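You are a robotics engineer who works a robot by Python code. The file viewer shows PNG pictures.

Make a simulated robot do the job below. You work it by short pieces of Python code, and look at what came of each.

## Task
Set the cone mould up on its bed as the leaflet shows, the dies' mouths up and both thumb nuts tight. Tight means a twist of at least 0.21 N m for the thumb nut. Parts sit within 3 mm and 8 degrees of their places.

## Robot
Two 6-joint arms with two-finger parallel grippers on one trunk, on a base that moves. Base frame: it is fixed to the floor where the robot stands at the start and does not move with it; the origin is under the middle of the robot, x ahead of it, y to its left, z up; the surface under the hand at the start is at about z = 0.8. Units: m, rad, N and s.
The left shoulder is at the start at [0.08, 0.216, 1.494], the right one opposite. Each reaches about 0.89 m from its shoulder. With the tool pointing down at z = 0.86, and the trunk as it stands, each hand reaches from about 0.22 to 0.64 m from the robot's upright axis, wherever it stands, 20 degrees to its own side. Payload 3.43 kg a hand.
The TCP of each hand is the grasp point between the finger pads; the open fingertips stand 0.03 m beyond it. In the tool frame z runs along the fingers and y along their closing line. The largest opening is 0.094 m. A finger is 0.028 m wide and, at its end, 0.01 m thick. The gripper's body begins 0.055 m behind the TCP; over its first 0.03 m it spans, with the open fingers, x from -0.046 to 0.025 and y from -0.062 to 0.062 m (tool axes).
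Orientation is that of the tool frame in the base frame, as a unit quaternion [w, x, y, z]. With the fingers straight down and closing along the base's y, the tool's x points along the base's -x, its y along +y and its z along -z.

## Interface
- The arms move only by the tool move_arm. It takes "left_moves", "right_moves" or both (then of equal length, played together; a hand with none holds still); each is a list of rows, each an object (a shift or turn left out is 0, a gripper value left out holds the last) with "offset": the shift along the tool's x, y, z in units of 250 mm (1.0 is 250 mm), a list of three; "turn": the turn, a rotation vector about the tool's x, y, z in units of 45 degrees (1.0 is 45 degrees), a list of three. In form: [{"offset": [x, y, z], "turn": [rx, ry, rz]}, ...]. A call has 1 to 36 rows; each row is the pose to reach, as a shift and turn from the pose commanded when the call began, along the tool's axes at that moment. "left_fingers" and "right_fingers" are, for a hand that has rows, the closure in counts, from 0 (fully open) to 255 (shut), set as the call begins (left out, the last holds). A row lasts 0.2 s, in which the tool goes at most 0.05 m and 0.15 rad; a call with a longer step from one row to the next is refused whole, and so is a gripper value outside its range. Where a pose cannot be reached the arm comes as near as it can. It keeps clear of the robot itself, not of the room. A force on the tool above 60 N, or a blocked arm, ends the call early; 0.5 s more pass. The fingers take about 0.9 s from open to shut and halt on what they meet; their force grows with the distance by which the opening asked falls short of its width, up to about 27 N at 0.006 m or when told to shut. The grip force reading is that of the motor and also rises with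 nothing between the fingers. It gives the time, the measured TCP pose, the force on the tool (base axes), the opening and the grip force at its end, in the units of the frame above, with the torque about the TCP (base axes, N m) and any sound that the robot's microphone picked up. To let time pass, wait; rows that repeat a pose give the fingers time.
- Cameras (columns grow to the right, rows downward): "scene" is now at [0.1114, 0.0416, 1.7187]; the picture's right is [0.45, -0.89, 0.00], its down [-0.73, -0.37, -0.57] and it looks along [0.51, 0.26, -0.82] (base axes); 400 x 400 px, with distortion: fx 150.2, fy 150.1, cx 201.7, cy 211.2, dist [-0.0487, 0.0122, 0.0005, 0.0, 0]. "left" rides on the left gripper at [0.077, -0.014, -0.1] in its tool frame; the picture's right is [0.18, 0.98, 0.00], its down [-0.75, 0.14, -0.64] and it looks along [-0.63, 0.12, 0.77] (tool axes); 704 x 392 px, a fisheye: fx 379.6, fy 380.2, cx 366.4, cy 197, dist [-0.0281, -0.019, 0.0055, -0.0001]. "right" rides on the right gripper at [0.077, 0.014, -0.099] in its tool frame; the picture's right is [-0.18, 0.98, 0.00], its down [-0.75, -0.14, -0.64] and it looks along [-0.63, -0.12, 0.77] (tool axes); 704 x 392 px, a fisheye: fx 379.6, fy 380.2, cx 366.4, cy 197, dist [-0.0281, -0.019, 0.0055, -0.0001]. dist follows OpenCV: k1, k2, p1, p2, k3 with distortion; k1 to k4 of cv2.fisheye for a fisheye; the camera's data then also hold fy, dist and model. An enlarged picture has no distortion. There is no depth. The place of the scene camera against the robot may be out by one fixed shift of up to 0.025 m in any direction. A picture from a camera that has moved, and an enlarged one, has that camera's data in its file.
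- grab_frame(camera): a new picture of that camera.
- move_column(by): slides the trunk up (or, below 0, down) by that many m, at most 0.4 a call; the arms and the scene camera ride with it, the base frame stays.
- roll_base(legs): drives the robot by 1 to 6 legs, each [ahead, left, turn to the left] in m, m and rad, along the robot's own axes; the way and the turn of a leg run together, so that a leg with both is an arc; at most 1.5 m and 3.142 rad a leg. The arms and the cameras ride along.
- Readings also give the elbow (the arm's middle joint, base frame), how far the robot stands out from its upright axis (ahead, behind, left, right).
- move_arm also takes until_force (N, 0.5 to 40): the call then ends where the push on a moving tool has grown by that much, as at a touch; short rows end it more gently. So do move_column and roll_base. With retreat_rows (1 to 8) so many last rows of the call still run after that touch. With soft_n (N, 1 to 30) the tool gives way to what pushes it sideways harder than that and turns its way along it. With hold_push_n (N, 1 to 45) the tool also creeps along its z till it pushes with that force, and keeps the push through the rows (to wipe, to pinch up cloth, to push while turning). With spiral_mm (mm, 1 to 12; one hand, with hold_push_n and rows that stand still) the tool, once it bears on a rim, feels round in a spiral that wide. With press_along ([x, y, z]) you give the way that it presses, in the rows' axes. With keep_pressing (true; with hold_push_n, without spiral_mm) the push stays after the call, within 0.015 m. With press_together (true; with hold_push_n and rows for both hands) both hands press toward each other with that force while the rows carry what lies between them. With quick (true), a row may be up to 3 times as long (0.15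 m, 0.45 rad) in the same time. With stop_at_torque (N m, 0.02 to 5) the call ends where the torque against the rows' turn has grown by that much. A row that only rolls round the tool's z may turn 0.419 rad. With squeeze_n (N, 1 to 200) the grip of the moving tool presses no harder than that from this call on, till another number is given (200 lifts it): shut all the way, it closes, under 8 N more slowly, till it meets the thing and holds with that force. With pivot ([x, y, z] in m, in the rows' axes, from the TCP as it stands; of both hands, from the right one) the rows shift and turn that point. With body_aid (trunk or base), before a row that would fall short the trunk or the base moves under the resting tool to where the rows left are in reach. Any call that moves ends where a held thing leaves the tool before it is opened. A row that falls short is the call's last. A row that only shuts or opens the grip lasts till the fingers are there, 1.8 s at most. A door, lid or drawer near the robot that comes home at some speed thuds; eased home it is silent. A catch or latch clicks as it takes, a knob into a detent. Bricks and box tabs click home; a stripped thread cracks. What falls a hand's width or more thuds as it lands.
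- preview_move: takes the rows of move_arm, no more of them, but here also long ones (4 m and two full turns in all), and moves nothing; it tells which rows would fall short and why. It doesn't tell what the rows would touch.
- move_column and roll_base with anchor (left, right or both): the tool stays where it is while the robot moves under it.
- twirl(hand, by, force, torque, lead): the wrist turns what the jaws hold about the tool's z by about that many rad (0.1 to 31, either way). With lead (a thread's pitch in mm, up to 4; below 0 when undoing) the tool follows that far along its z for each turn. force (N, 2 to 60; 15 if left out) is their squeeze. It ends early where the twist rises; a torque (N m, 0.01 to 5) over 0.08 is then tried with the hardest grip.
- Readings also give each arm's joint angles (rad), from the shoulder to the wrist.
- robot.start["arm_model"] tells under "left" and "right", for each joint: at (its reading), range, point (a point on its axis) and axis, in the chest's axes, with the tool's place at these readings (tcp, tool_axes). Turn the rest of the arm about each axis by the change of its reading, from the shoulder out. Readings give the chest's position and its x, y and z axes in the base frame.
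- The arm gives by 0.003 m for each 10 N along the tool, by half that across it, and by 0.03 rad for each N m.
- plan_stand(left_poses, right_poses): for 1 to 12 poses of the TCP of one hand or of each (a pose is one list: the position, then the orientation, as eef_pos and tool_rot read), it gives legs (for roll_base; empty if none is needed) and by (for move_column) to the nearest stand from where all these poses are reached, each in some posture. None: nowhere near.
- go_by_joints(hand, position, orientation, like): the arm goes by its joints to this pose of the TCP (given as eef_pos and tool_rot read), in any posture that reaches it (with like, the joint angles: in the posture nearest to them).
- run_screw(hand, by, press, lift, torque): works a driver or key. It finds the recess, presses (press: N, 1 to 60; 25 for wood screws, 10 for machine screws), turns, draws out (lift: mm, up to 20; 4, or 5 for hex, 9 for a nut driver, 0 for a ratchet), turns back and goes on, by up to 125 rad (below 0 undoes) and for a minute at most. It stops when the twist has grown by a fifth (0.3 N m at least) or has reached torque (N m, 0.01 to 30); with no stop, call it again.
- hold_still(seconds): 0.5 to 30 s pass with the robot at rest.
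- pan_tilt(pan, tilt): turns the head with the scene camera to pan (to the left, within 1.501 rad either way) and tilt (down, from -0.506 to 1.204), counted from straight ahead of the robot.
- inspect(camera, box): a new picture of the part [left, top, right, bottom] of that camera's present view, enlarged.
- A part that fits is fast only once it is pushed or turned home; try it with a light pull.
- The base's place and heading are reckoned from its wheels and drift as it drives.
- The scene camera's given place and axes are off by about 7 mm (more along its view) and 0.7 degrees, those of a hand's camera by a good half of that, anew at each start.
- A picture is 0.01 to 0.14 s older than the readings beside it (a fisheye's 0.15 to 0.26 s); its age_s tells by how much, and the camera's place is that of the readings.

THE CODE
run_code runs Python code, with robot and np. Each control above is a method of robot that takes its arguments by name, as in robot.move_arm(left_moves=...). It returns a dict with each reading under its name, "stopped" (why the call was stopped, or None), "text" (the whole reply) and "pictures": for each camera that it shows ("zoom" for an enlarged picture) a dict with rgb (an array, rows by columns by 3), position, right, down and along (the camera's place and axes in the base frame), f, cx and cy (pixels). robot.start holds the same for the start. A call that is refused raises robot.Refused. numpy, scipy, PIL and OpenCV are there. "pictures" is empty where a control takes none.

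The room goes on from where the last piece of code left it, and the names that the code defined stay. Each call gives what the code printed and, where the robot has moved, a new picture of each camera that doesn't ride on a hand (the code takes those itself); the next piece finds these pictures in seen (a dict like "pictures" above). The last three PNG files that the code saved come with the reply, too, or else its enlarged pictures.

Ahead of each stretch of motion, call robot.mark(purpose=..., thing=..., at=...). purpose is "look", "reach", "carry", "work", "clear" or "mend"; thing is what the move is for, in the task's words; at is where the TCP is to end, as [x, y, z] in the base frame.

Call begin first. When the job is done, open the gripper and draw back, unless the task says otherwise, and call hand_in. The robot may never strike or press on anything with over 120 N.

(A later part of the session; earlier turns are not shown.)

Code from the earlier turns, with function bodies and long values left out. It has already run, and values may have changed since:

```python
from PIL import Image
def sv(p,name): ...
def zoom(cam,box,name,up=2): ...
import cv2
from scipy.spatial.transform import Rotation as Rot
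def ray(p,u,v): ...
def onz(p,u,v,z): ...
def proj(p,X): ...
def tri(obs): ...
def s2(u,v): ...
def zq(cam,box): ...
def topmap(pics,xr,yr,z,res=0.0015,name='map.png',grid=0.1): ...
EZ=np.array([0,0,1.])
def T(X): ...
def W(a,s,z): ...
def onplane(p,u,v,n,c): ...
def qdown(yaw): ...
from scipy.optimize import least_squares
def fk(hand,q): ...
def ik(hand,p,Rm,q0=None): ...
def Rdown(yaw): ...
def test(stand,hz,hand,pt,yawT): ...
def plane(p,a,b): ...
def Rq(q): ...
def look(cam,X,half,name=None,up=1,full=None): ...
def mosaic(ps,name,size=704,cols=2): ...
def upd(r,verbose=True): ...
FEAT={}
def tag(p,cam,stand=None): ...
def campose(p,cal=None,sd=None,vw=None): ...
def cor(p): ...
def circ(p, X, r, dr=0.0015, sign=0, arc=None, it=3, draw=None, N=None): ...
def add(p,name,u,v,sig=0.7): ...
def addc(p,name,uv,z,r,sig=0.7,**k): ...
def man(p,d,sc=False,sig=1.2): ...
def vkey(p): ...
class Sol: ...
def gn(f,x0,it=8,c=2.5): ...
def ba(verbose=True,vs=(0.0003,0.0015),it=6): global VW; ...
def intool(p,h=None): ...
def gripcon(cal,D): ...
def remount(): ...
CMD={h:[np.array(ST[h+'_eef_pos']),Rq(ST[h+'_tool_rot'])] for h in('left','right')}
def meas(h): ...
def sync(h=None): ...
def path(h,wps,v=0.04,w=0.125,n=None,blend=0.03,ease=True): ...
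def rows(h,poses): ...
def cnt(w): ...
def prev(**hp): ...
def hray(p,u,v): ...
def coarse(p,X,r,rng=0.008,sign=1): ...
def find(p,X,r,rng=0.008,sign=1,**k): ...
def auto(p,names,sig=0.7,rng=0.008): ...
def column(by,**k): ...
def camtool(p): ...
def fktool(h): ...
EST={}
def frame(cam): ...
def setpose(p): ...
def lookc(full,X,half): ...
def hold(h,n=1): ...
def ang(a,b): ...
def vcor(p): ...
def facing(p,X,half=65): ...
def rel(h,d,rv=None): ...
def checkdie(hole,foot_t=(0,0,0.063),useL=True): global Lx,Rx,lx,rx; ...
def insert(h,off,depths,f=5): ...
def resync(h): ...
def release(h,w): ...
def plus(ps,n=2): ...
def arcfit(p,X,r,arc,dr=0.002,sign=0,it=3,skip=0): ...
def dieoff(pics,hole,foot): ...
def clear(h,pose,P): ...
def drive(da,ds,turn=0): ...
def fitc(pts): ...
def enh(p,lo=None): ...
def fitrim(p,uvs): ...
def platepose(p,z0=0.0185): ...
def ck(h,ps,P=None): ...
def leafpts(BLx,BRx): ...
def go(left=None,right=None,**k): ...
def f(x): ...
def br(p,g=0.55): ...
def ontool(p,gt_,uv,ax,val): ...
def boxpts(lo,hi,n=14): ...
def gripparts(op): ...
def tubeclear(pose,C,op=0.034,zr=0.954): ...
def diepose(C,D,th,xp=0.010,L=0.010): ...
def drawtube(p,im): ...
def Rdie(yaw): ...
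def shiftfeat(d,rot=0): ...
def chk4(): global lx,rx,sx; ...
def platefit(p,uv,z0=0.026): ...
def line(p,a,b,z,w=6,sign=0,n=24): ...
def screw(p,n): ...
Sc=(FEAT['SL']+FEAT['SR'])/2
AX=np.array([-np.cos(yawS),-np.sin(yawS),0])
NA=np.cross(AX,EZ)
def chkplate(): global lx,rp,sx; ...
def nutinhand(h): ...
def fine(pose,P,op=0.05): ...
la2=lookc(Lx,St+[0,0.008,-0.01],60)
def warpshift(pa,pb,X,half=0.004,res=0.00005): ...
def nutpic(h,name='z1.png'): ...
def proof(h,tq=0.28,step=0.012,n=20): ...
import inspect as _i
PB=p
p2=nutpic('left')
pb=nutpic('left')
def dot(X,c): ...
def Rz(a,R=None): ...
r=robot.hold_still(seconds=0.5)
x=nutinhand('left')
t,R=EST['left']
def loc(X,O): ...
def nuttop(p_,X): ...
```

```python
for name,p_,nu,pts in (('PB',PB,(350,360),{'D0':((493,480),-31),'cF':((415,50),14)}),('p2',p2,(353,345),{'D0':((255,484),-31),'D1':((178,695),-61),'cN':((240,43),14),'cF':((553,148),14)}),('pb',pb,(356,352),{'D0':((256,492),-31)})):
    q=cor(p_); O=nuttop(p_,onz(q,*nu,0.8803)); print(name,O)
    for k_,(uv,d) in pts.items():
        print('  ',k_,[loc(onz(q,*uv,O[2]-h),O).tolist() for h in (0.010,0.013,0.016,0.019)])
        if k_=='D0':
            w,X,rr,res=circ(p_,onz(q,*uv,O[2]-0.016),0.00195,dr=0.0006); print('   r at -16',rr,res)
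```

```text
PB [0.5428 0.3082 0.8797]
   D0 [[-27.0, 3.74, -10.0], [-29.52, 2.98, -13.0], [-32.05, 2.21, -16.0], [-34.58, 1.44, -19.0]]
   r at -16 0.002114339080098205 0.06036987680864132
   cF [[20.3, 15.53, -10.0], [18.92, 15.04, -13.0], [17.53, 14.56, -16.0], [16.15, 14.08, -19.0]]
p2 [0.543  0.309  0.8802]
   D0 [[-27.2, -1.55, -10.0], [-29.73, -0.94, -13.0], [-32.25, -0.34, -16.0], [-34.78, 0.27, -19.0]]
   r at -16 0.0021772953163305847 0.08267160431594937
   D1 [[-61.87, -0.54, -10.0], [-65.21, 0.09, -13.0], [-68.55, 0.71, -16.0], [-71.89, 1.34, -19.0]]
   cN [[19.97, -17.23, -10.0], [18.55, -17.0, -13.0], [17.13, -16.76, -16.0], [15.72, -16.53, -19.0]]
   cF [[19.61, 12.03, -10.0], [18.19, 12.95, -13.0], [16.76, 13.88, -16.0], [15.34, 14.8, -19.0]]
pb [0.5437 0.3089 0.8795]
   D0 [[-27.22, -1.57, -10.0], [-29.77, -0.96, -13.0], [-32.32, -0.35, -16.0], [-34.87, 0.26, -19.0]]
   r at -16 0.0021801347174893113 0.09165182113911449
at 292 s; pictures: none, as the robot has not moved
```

```python
SR=FEAT['SR'].copy()
def scenepic(name='z1.png',X=None,half=20):
    ps_=frame('scene'); z=lookc(ps_,Sc-[0,0,0.015] if X is None else X,half)
    k=3; im=np.array(Image.fromarray(z['rgb']).resize((400*k,400*k),Image.LANCZOS)); im=np.clip((im/255.)**0.7*255,0,255).astype(np.uint8)
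    q=cor(z)
    def dot(X,c):
        u,v=proj(q,np.array(X,float)+[0.0032,0.0002,0])[0]; cv2.circle(im,(int((u+.5)*k),int((v+.5)*k)),2,c,-1)
    P0=Sc.copy(); P0[2]=0.864
    for d in (0.076,0.045,0.015,-0.015,-0.045,-0.076): dot(P0+AX*d,(255,0,0))
    for n_ in ('SL','SR','cFL','cFR','cNL','cNR','scL','scR'): dot(FEAT[n_],(0,255,0))
    Image.fromarray(im[250:1000]).save(name); return z
z=scenepic()
pl=frame('left'); sv(pl,'z2.png'); print(proj(cor(pl),SR))
```

```text
[[546.545  304.3762]]
at 292 s; pictures: z1.png, z2.png
```

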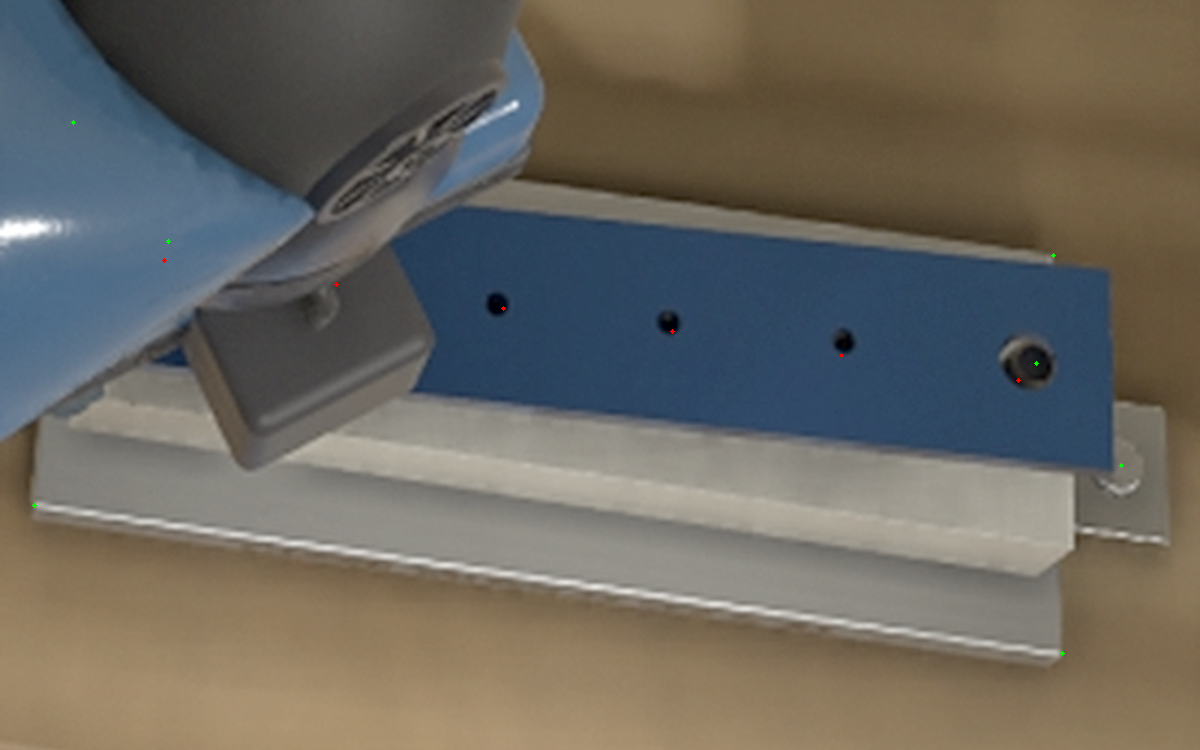

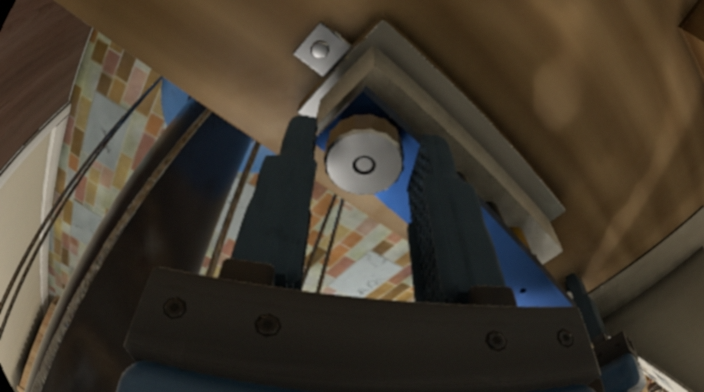

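```python
t,R=EST['left']; d=R@np.array([0.0020,-0.0005,0]); 
CMD['left']=[t.copy(),R.copy()]
r=go(left=plus([(t+[d[0],d[1],0.0012],Rz(-1.005))],4),left_fingers=255,gain=0.2)
x=nutinhand('left')
```

```text
t 293.0 stopped: None chest z 1.4951 {'left_mean force': [-1.11, 0.24, 0.07], 'right_mean force': [0.08, -0.12, -0.58], "left joints allow a turn about the tool's z of": [1.222, -4.712]}
  left [0.542  0.3096 0.9006] err mm [-0.3 -0.4 -0.7] mrad [-1. -4. -1.] F [-2.0, 0.5, 0.1] M [-0.03, 0.08, -0.01] open 0.0293 grip 27.5
left nut in hand [-0.2635  0.2088 20.6908] 0.0009706827655327904
at 293 s; pictures: scene, 614_zoom.png
```

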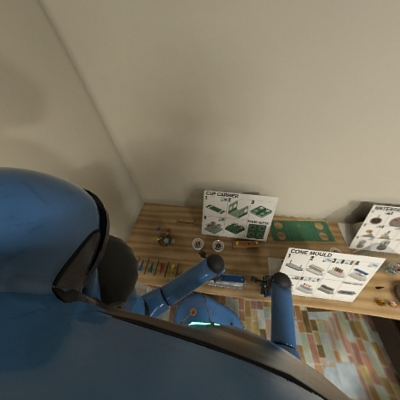

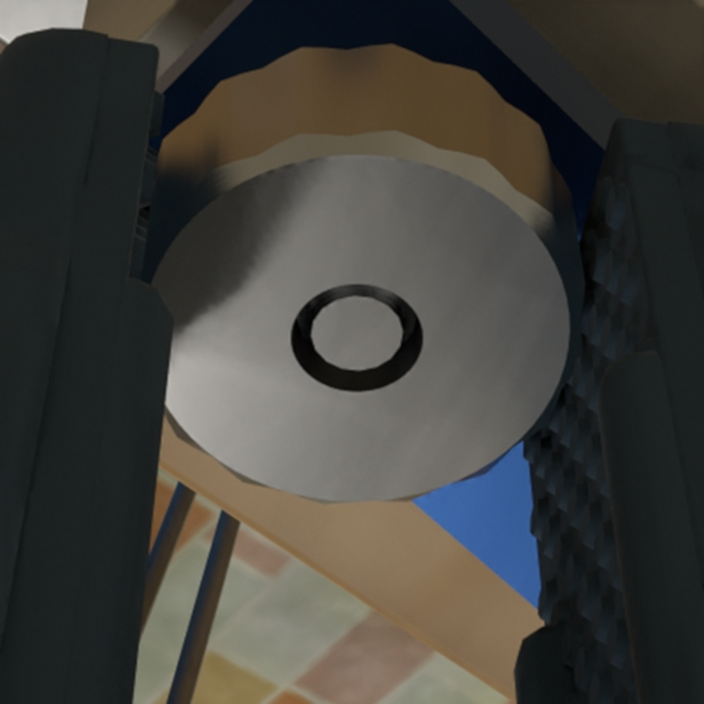

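```python
def turnnut(h,ang,step=0.14,**k):
    n=int(np.ceil(abs(ang)/step)); return go(**{h:[rel(h,[0,0,ang*(i+1)/n*0.00125/(2*np.pi)],[0,0,ang*(i+1)/n]) for i in range(n)]},**k)
r=turnnut('left',2.6,gain=0.3); 
z=scenepic(); p=nutpic('left','z2.png')
```

```text
t 297.4 stopped: None chest z 1.4951 {"left joints allow a turn about the tool's z of": [3.84, -2.094]}
  left [0.5426 0.3091 0.902 ] err mm [ 0.4 -0.8  0.3] mrad [-1.  5.  4.] F [-1.1, -3.3, -0.4] M [-0.08, -0.03, -0.03] open 0.0293 grip 26.9
[0.5433 0.3096 0.9016] [0.0045 0.0049 1.5991]
at 297 s; pictures: scene, z1.png, z2.png
```

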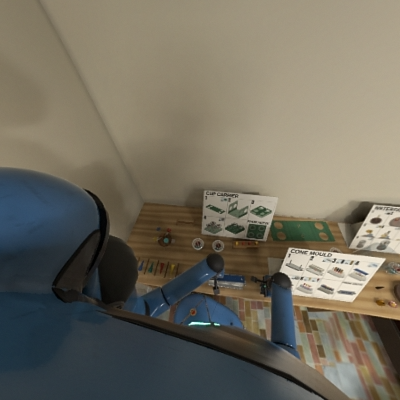

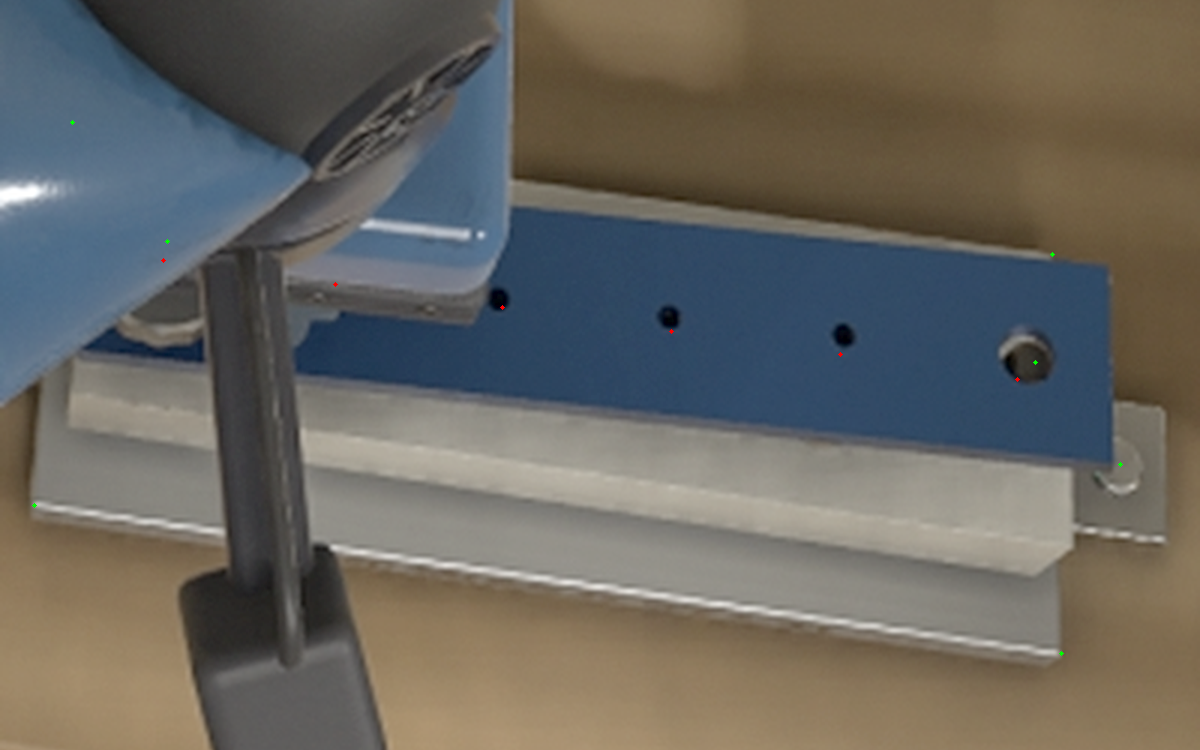

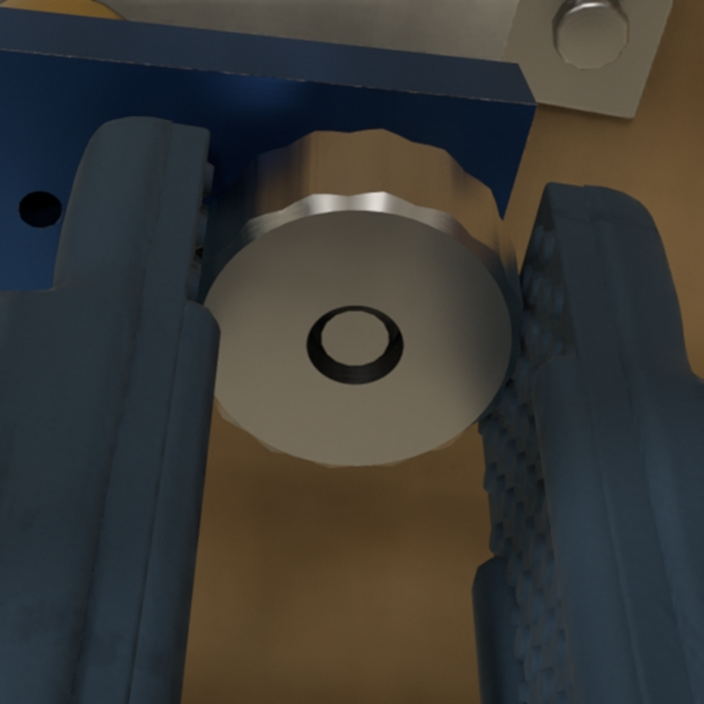

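```python
pl=frame('left'); sv(pl,'z1.png'); print(proj(cor(pl),SR))
za=lookc(pl,Sc-AX*0.03-[0,0,0.015],70); zb=lookc(pl,Sc+AX*0.045-[0,0,0.025],110); mosaic([za,zb],'z2.png')
```

```text
[[ 48.4608 121.5879]]
at 297 s; pictures: z1.png, z2.png
```

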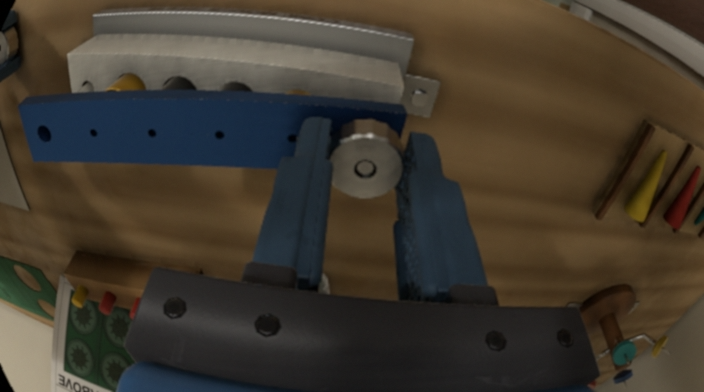

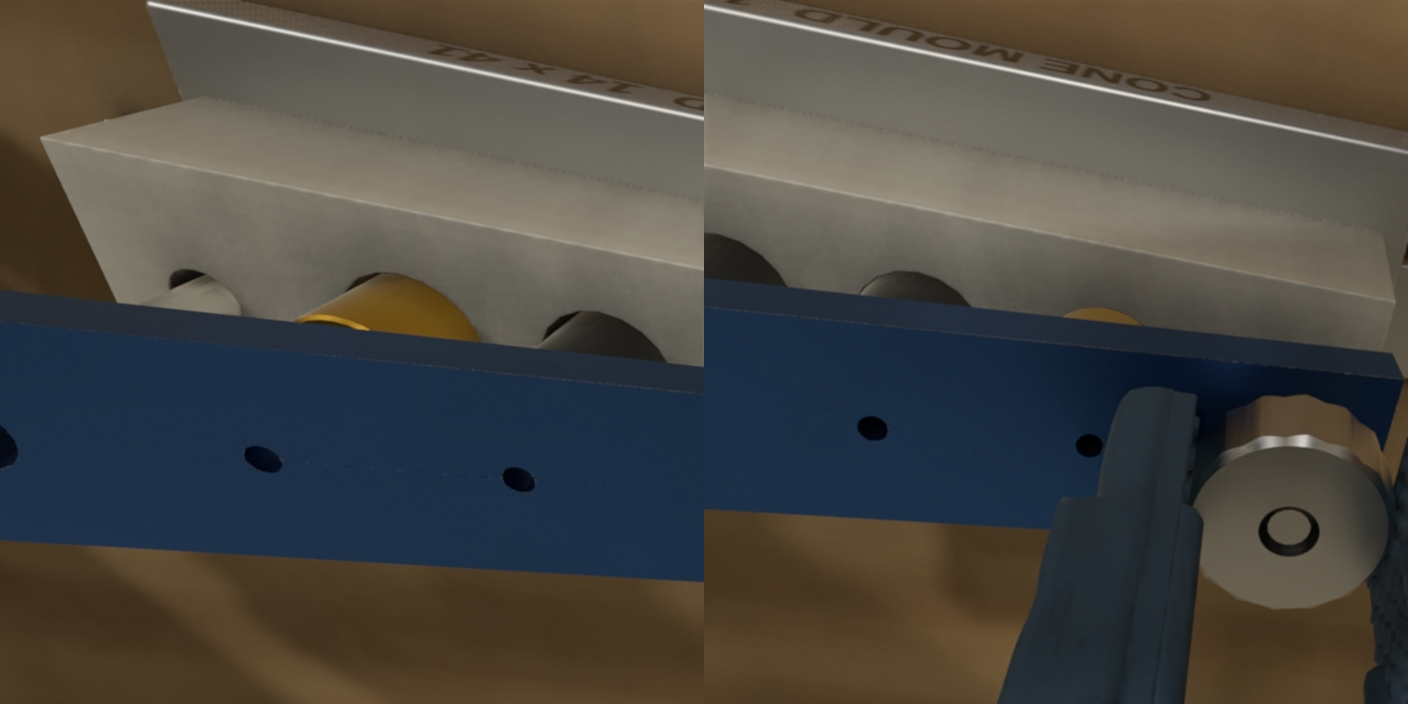

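```python
def plateholes(h='left',z0=0.864,slope=0.13,which=(0.045,0.015,-0.015,-0.045,-0.076),show='z1.png'):
    F_=frame(h); out=[]; ims=[]
    for d in which:
        X=Sc+AX*d; X[2]=z0+slope*(0.056-d); r_=0.002 if abs(d)<0.06 else 0.005
        p_=lookc(F_,X,32); uv,X1,rr,res=find(p_,X,r_,rng=0.006,sign=1); c=cor(p_)['position']
        Xa=c+(X1-c)*((Sc-c)@NA)/((X1-c)@NA); Xb=c+(X1-c)*((Sc+AX*d-c)@AX)/((X1-c)@AX)
        print(d,'r',round(rr*1e3,2),round(res,3),'on axis',loc(Xa,Sc),'at d',loc(Xb,Sc)); out.append((d,c,X1)); ims.append(p_['dbg'])
    if show: mosaic(ims,show,size=352,cols=3)
    return out
o1=plateholes()
```

```text
0.045 r 2.03 0.078 on axis [ 45.89  -0.   -10.02] at d [ 45.     5.41 -18.65]
0.015 r 2.1 0.08 on axis [16.81 -0.   -5.01] at d [ 15.     3.46 -10.3 ]
-0.015 r 2.14 0.083 on axis [-12.07   0.    -0.08] at d [-15.     3.32  -4.97]
-0.045 r 2.17 0.096 on axis [-40.67   0.     4.93] at d [-45.     3.5    0.01]
-0.076 r 5.5 0.223 on axis [-69.43  -0.    10.52] at d [-76.     4.12   5.01]
at 297 s; pictures: z1.png
```

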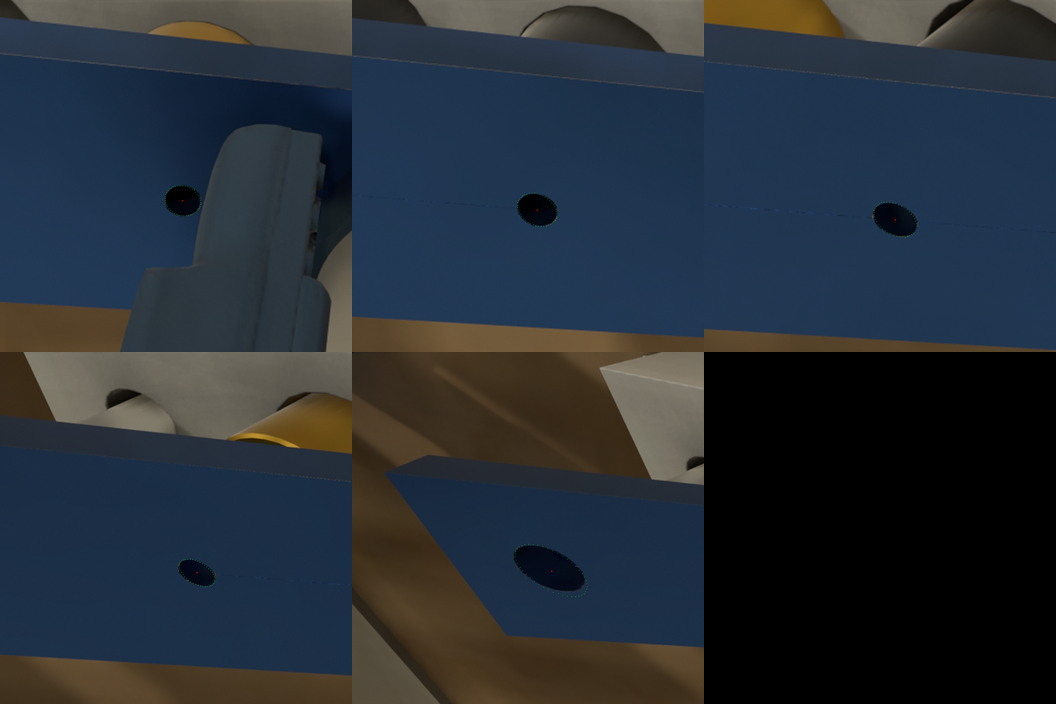

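```python
def fitline(o):
    c=o[0][1]; ds=np.array([a[0] for a in o]); U=np.array([(a[2]-c)/np.linalg.norm(a[2]-c) for a in o])
    def pts(x,ds): 
        e=AX+x[3]*NA+x[4]*EZ; e/=np.linalg.norm(e); return x[:3]+ds[:,None]*e
    def f(x):
        P=pts(x,ds)-c; return np.cross(P,U).ravel()*1e3
    s=least_squares(f,np.r_[Sc,0,0]); return (lambda d:pts(s.x,np.array([d]))[0]),s
L,s=fitline(o1[:4]); print(s.x,np.abs(s.fun).max())
p=nutpic('left','z2.png'); O=nuttop(p,onz(cor(p),355,345,0.881)); print('nut top',loc(O,Sc))
for d in (0.076,0.061,0.056,0.045,-0.045,-0.076): print(d,loc(L(d),Sc),loc(L(d),O))
q=cor(p); c=q['position']
for uv in ((350,131),(382,128),(350,194),(355,210)):
    X=onz(q,*uv,0.87); 
    for r_ in (0.0135,0.0145,0.015):
        Xa=c+(X-c)*((O-NA*r_-c)@NA)/((X-c)@NA); print(uv,r_,loc(Xa,O))
pl=frame('left'); XR=EST['right'][0]-[0,0,0.025]; print(proj(cor(pl),XR)); za=lookc(pl,XR,35)
ps_=frame('scene'); zb=lookc(ps_,W(0.60,-0.33,0.88),25)
mosaic([za,zb],'z1.png')
```

```text
[ 0.5536  0.2358  0.8748 -0.0103 -0.1558] 0.022967744118376765
[0.5433 0.3096 0.9016] [0.0045 0.0049 1.5991]
nut top [75.92  1.98  0.52]
0.076 [ 76.33   0.81 -16.6 ] [  0.41  -1.17 -17.12]
0.061 [ 61.51   0.96 -14.29] [-14.41  -1.01 -14.82]
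0.056 [ 56.57   1.01 -13.52] [-19.35  -0.96 -14.05]
0.045 [ 45.7    1.13 -11.83] [-30.22  -0.85 -12.35]
-0.045 [-43.22   2.05   2.03] [-119.14    0.07    1.5 ]
-0.076 [-73.85   2.36   6.8 ] [-149.77    0.39    6.27]
(350, 131) 0.0135 [ -3.14 -13.5  -14.42]
(350, 131) 0.0145 [ -3.34 -14.5  -12.5 ]
(350, 131) 0.015 [ -3.44 -15.   -11.54]
(382, 128) 0.0135 [ -0.11 -13.5  -16.12]
(382, 128) 0.0145 [ -0.35 -14.5  -14.18]
(382, 128) 0.015 [ -0.47 -15.   -13.21]
(350, 194) 0.0135 [ -3.13 -13.5   -3.07]
(350, 194) 0.0145 [ -3.33 -14.5   -1.32]
(350, 194) 0.015 [ -3.43 -15.    -0.45]
(355, 210) 0.0135 [ -2.69 -13.5   -0.55]
(355, 210) 0.0145 [ -2.9  -14.5    1.17]
(355, 210) 0.015 [ -3.   -15.     2.02]
[[ 3.7806 41.1691]]
at 297 s; pictures: z2.png, z1.png
```

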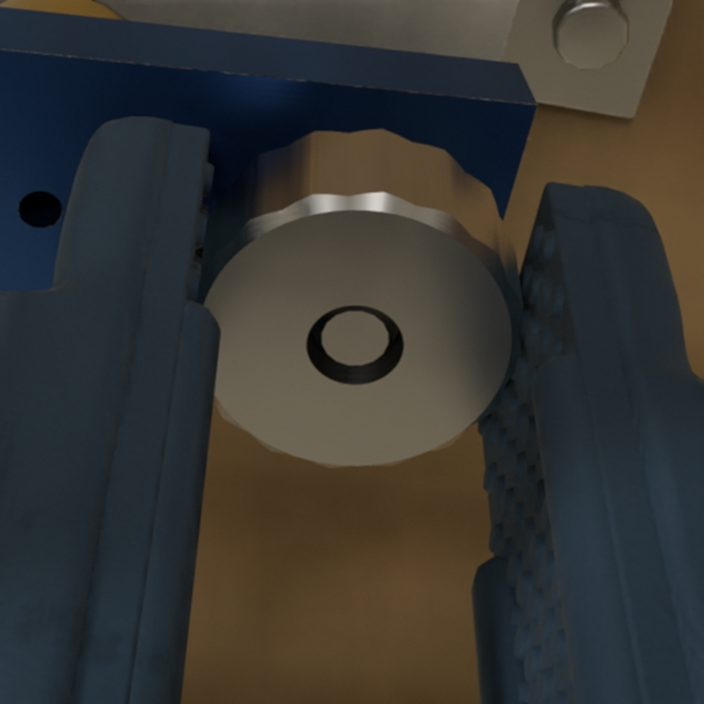

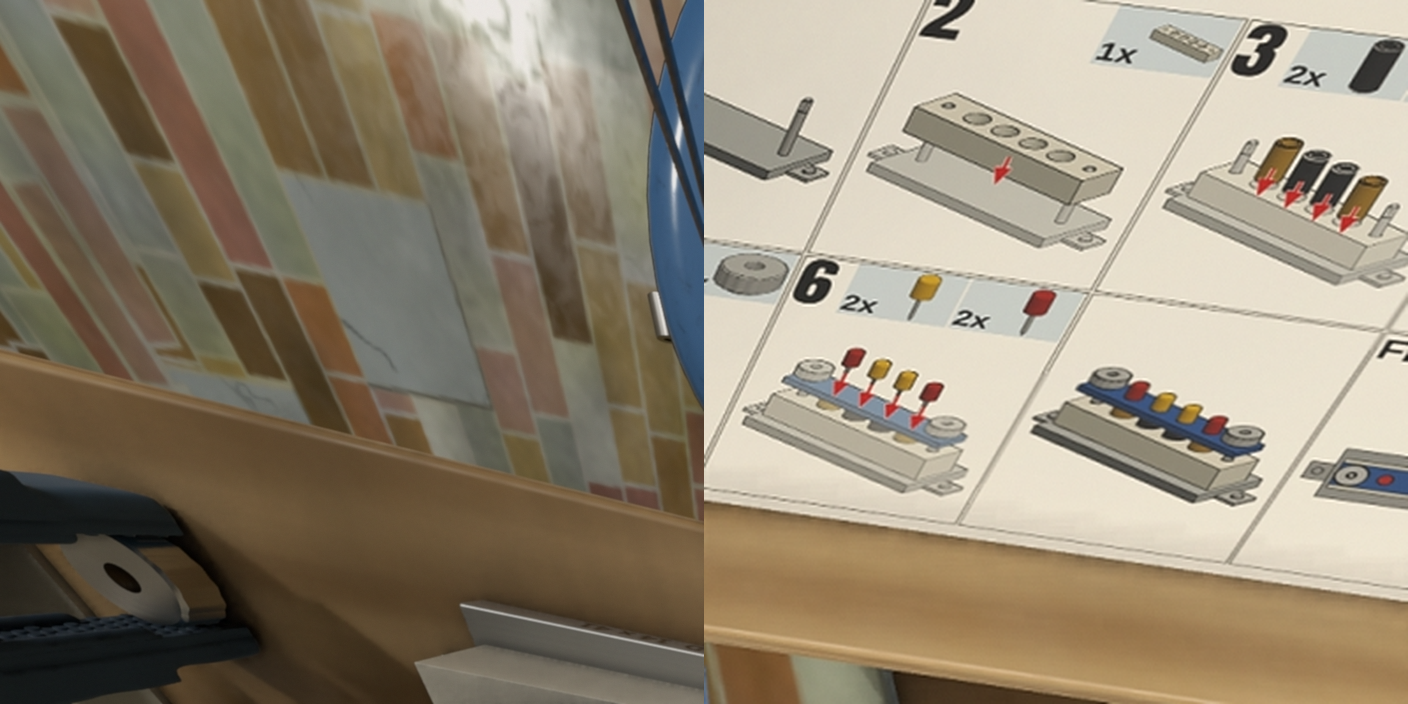

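```python
r=turnnut('left',1.95,gain=0.3); 
r=robot.hold_still(seconds=0.5); upd(r,False)
o2=plateholes(which=(0.045,0.015,-0.015),slope=0.1,z0=0.866); L,s=fitline(o2); print(s.x)
p=nutpic('left','z2.png'); sv(frame('left'),'z3.png')
```

```text
t 300.5 stopped: None chest z 1.4951 {"left joints allow a turn about the tool's z of": [5.76, -0.175]}
  left [0.5424 0.3096 0.9018] err mm [ 0.1 -0.1 -0.4] mrad [-2.  1.  6.] F [-3.2, -3.4, -2.5] M [0.01, -0.05, -0.05] open 0.0293 grip 27.1
0.045 r 1.96 0.06 on axis [ 46.92  -0.   -13.94] at d [45.    2.27 -7.58]
0.015 r 2.04 0.041 on axis [16.72 -0.   -9.19] at d [15.    8.13 12.76]
-0.015 r 1.45 0.173 on axis [-7.99 -0.   -6.39] at d [-15.   -22.77 -66.54]
[0.546  0.237  0.8564 0.1793 0.3438]
[0.543  0.3104 0.9026] [-0.0036 -0.0069 -2.7304]
at 301 s; pictures: scene, z1.png, z2.png, z3.png
```

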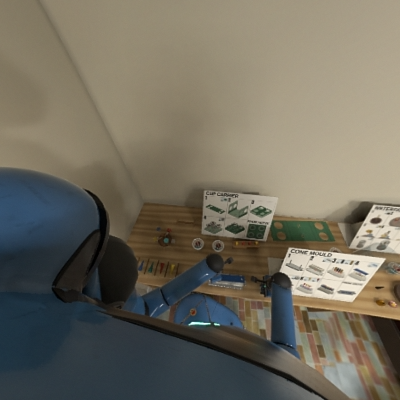

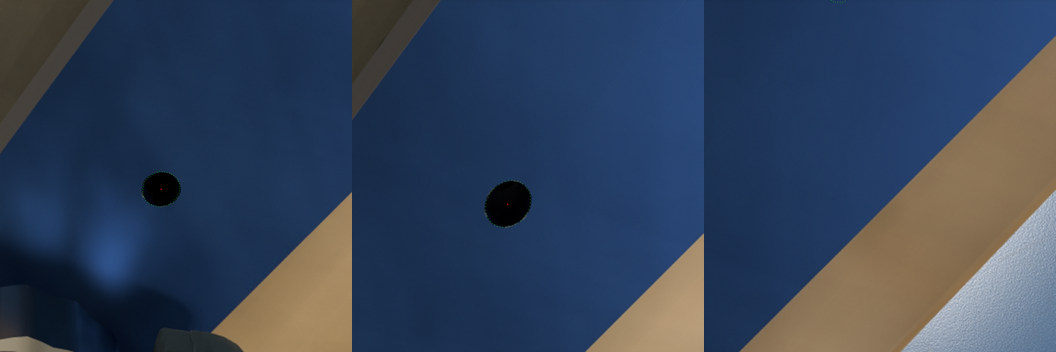

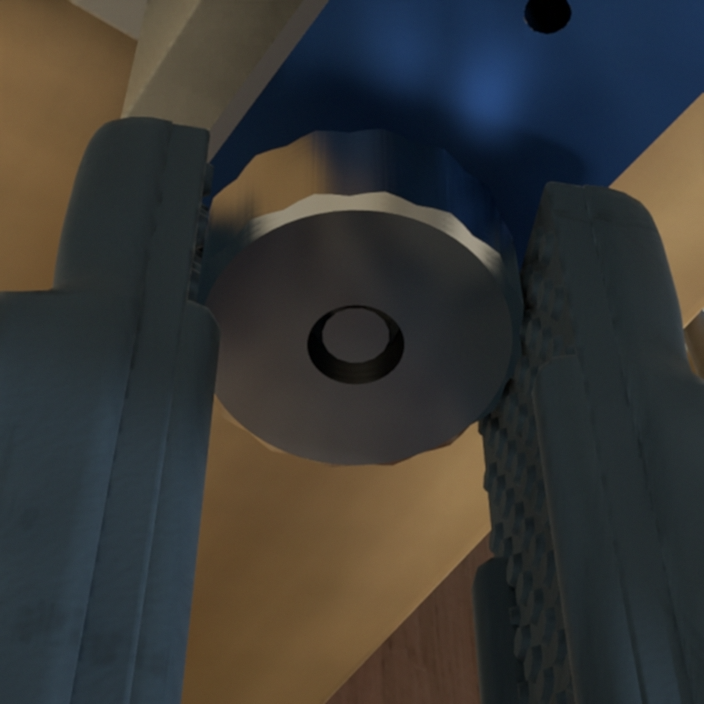

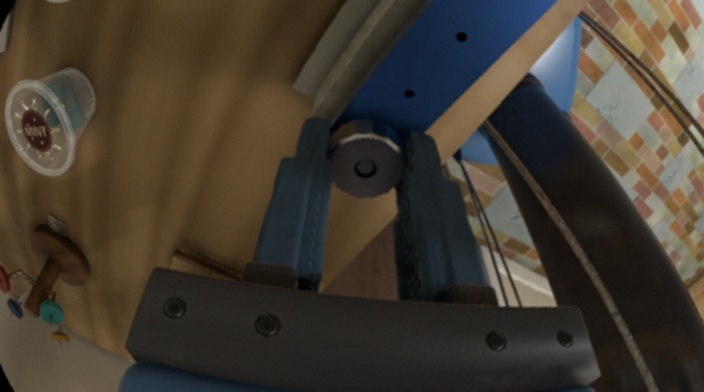

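```python
z=scenepic()
```

```text
at 301 s; pictures: z1.png
```

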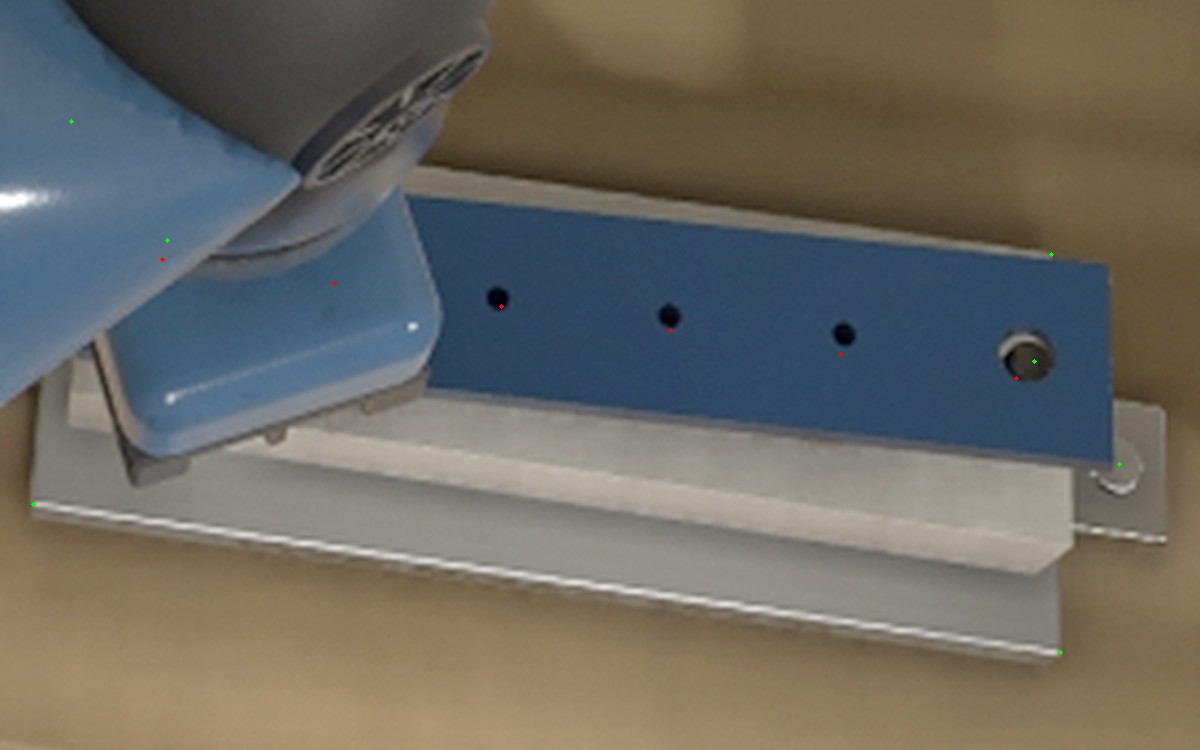

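```python
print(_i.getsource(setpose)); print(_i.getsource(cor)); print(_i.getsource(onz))
F0=frame('left'); keep=EST['left']
EST['left']=(np.array([0.5438,0.3096,0.8994]),Rot.from_matrix(np.array([[0.8954,-0.4453,-0.0043],[-0.4453,-0.8954,-0.0029],[-0.0025,0.0045,-1.]])).as_matrix())
q=cor(setpose(dict(F0))); o=[(d,q['position'],onz(q,u,v,0.87)) for d,(u,v) in zip((0.045,0.015,-0.015,-0.045,-0.076),((436,131),(509,112),(580,95),(641,82),(694,71)))]
L,s=fitline(o); print(s.x,np.abs(s.fun).max())
for d,c,X1 in o: print(d,loc(c+(X1-c)*((Sc-c)@NA)/((X1-c)@NA),Sc),loc(L(d),Sc))
EST['left']=keep
# thickness from p2: left end face
q=cor(p2); c=q['position']
for top,bot in (((240,43),(237,21)),((553,148),(543,120))):
    Xt=onz(q,*top,0.8802-0.019); Xb=onz(q,*bot,0.85); Xb=c+(Xb-c)*((Xt-c)@AX)/((Xb-c)@AX); print(loc(Xt,Sc),loc(Xb,Sc))
import os,glob; print(os.getcwd(),len(glob.glob('*')),sorted(glob.glob('*'))[-10:])
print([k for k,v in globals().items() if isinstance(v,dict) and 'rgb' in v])
```

```text
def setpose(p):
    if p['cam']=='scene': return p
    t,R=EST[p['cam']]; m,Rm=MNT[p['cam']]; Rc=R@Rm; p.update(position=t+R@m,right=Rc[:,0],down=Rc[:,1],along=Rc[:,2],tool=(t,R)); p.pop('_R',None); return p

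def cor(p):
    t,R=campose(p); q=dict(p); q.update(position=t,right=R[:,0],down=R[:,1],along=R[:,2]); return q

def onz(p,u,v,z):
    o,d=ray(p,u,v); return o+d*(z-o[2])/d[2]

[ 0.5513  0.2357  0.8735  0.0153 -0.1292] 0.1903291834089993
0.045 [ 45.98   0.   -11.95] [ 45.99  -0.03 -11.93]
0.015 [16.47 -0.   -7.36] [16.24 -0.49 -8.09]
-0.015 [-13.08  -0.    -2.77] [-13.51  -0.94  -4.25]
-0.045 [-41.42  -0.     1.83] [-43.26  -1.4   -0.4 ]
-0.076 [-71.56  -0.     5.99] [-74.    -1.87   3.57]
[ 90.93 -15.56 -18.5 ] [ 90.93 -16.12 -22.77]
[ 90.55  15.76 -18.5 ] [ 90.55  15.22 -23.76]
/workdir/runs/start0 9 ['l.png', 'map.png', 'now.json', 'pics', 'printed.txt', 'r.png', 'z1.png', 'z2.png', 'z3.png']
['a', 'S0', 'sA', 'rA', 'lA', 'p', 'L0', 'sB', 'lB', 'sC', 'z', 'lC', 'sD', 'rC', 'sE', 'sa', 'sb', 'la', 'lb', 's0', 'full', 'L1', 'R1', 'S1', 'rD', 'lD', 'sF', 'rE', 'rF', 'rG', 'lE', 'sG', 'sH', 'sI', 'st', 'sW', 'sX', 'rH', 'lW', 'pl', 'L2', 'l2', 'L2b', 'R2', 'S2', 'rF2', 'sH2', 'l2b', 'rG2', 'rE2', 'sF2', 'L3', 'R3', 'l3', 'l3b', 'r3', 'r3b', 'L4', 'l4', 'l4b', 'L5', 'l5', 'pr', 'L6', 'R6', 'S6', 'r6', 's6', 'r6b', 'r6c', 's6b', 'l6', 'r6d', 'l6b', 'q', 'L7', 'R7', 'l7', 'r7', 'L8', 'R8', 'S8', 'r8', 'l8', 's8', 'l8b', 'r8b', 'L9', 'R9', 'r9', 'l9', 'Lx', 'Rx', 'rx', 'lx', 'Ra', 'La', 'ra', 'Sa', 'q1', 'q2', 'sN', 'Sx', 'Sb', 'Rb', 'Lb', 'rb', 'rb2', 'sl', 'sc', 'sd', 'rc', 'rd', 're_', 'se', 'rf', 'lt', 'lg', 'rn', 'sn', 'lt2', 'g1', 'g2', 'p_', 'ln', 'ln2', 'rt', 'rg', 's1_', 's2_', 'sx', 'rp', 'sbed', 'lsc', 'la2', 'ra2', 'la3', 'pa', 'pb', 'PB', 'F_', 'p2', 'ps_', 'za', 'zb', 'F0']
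at 301 s; pictures: none, as the robot has not moved
```

```python
names=['s1_','s2_','sx','rp','sbed','lsc','la2','ra2','la3']
mosaic([globals()[n] for n in names],'z1.png',size=500,cols=3)
for n in names: print(n,globals()[n].get('cam'),globals()[n].get('tool',[None])[0])
```

```text
s1_ scene None
s2_ scene None
sx scene None
rp right [0.5541 0.2346 0.9139]
sbed scene None
lsc left [0.5073 0.4059 1.0034]
la2 left [0.5435 0.3087 0.9154]
ra2 right [0.5591 0.0289 0.8311]
la3 left [0.5422 0.3108 0.9163]
at 301 s; pictures: z1.png
```

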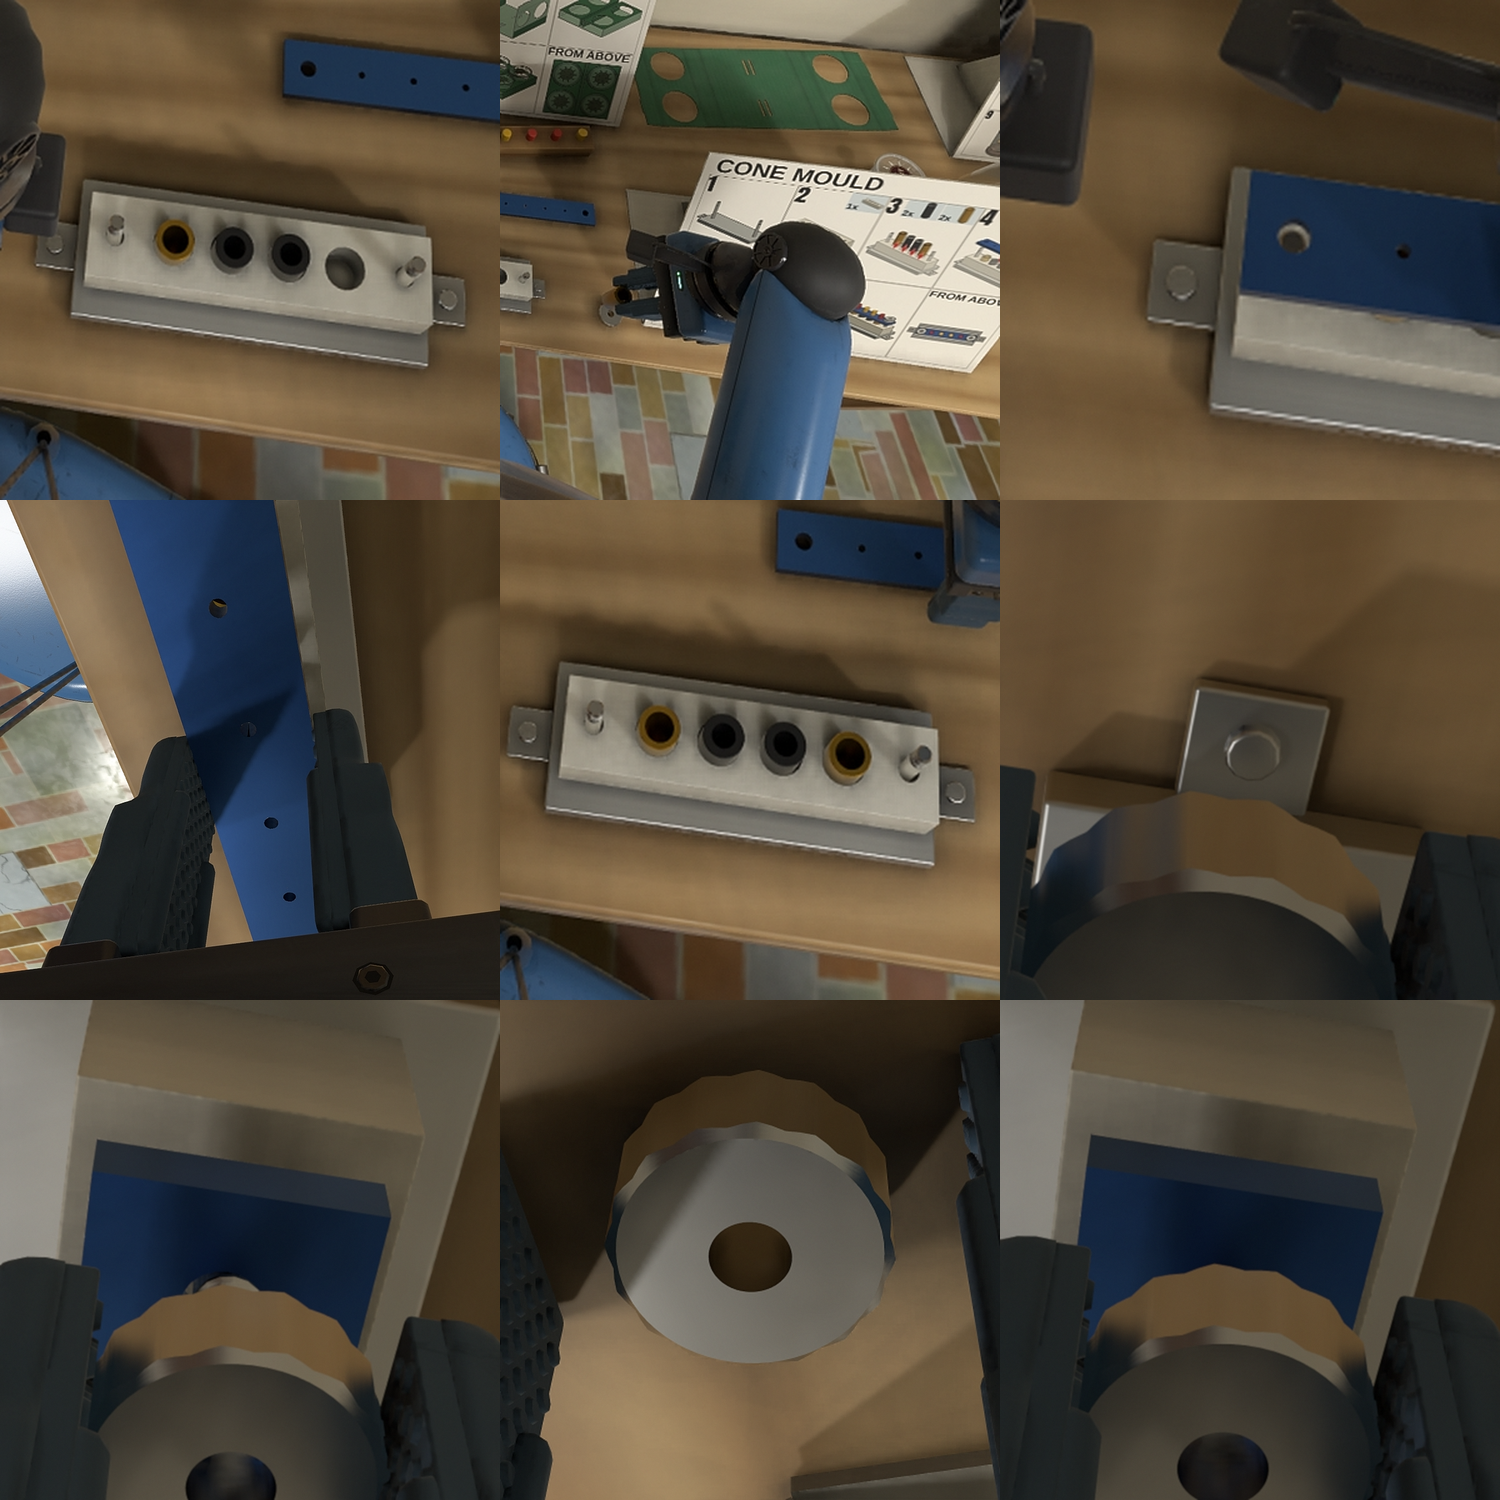

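```python
for nm,p_,cs,k in (('la2',la2,((92,172),(391,218),(78,76),(423,137)),704/500),('p2',p2,((240,43),(553,148)),1)):
    q=cor(p_); c=q['position']
    for z_ in (0.858,0.861,0.864,0.867):
        A,B=[onz(q,u*k,v*k,z_) for u,v in cs[:2]]; print(nm,z_,loc(A,Sc),loc(B,Sc),np.linalg.norm(A-B))
    if len(cs)>2:
        A,B=[onz(q,u*k,v*k,0.8423) for u,v in cs[2:]]; print('block',loc(A,Sc),loc(B,Sc),np.linalg.norm(A-B))
```

```text
la2 0.858 [ 85.41 -15.9  -21.7 ] [ 85.59  17.96 -21.7 ] 0.03386092952822988
la2 0.861 [ 86.82 -15.83 -18.7 ] [ 87.    17.37 -18.7 ] 0.03319932014103768
la2 0.864 [ 88.24 -15.77 -15.7 ] [ 88.41  16.77 -15.7 ] 0.032537710753845366
la2 0.867 [ 89.65 -15.7  -12.7 ] [ 89.82  16.17 -12.7 ] 0.03187610136665306
block [ 89.58 -19.13 -37.4 ] [ 89.13  22.37 -37.4 ] 0.04151012813870827
p2 0.858 [ 89.41 -15.31 -21.7 ] [ 89.02  16.75 -21.7 ] 0.03206095095741244
p2 0.861 [ 90.83 -15.54 -18.7 ] [ 90.45  15.83 -18.7 ] 0.03137252325931367
p2 0.864 [ 92.25 -15.78 -15.7 ] [ 91.88  14.9  -15.7 ] 0.030684095561214896
p2 0.867 [ 93.67 -16.01 -12.7 ] [ 93.3   13.98 -12.7 ] 0.029995667863116228
at 301 s; pictures: none, as the robot has not moved
```

```python
r=robot.twirl(hand='left',by=-7.0,force=20,lead=-1.25); upd(r,False); print(r['text'][-400:]); print(r['left_eef_pos'],r['left_opening'],r['left_contact_force'])
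z=scenepic(); p=nutpic('left','z2.png'); x=nutinhand('left'); t,R=EST['left']; print(t+R@x); sv(frame('left'),'z3.png')
```

```text
.161, -0.175, 0.0, 1.56, -0.002, -1.384, 1.389]
right_elbow: [0.2521, 0.041, 1.1329]
trunk travel left (down, up): [-0.826, 0.014]
robot x, y, heading: [0.2485, 0.2702, -0.205]
stands out: [0.409, 0.403, 0.326, 0.348]
chest position: [0.2475, 0.2701, 1.4952]
chest axes: [[0.9788, -0.2047, 0.0], [0.2047, 0.9788, 0.0], [0.0, 0.0, 1.0]]
head pan, tilt: [0.473, 0.962]
fingers rolled: -6.999
strokes: 4
[0.5439, 0.3089, 0.9059] 0.0454 [0.0, -0.3, 0.0]
[0.5435 0.3095 0.9062] [0.0105 0.0073 1.1259]
left nut in hand [-0.1951  0.279  22.4265] 0.019648536986244247
[0.5436 0.3098 0.8838]
at 324 s; pictures: scene, z1.png, z2.png, z3.png
```

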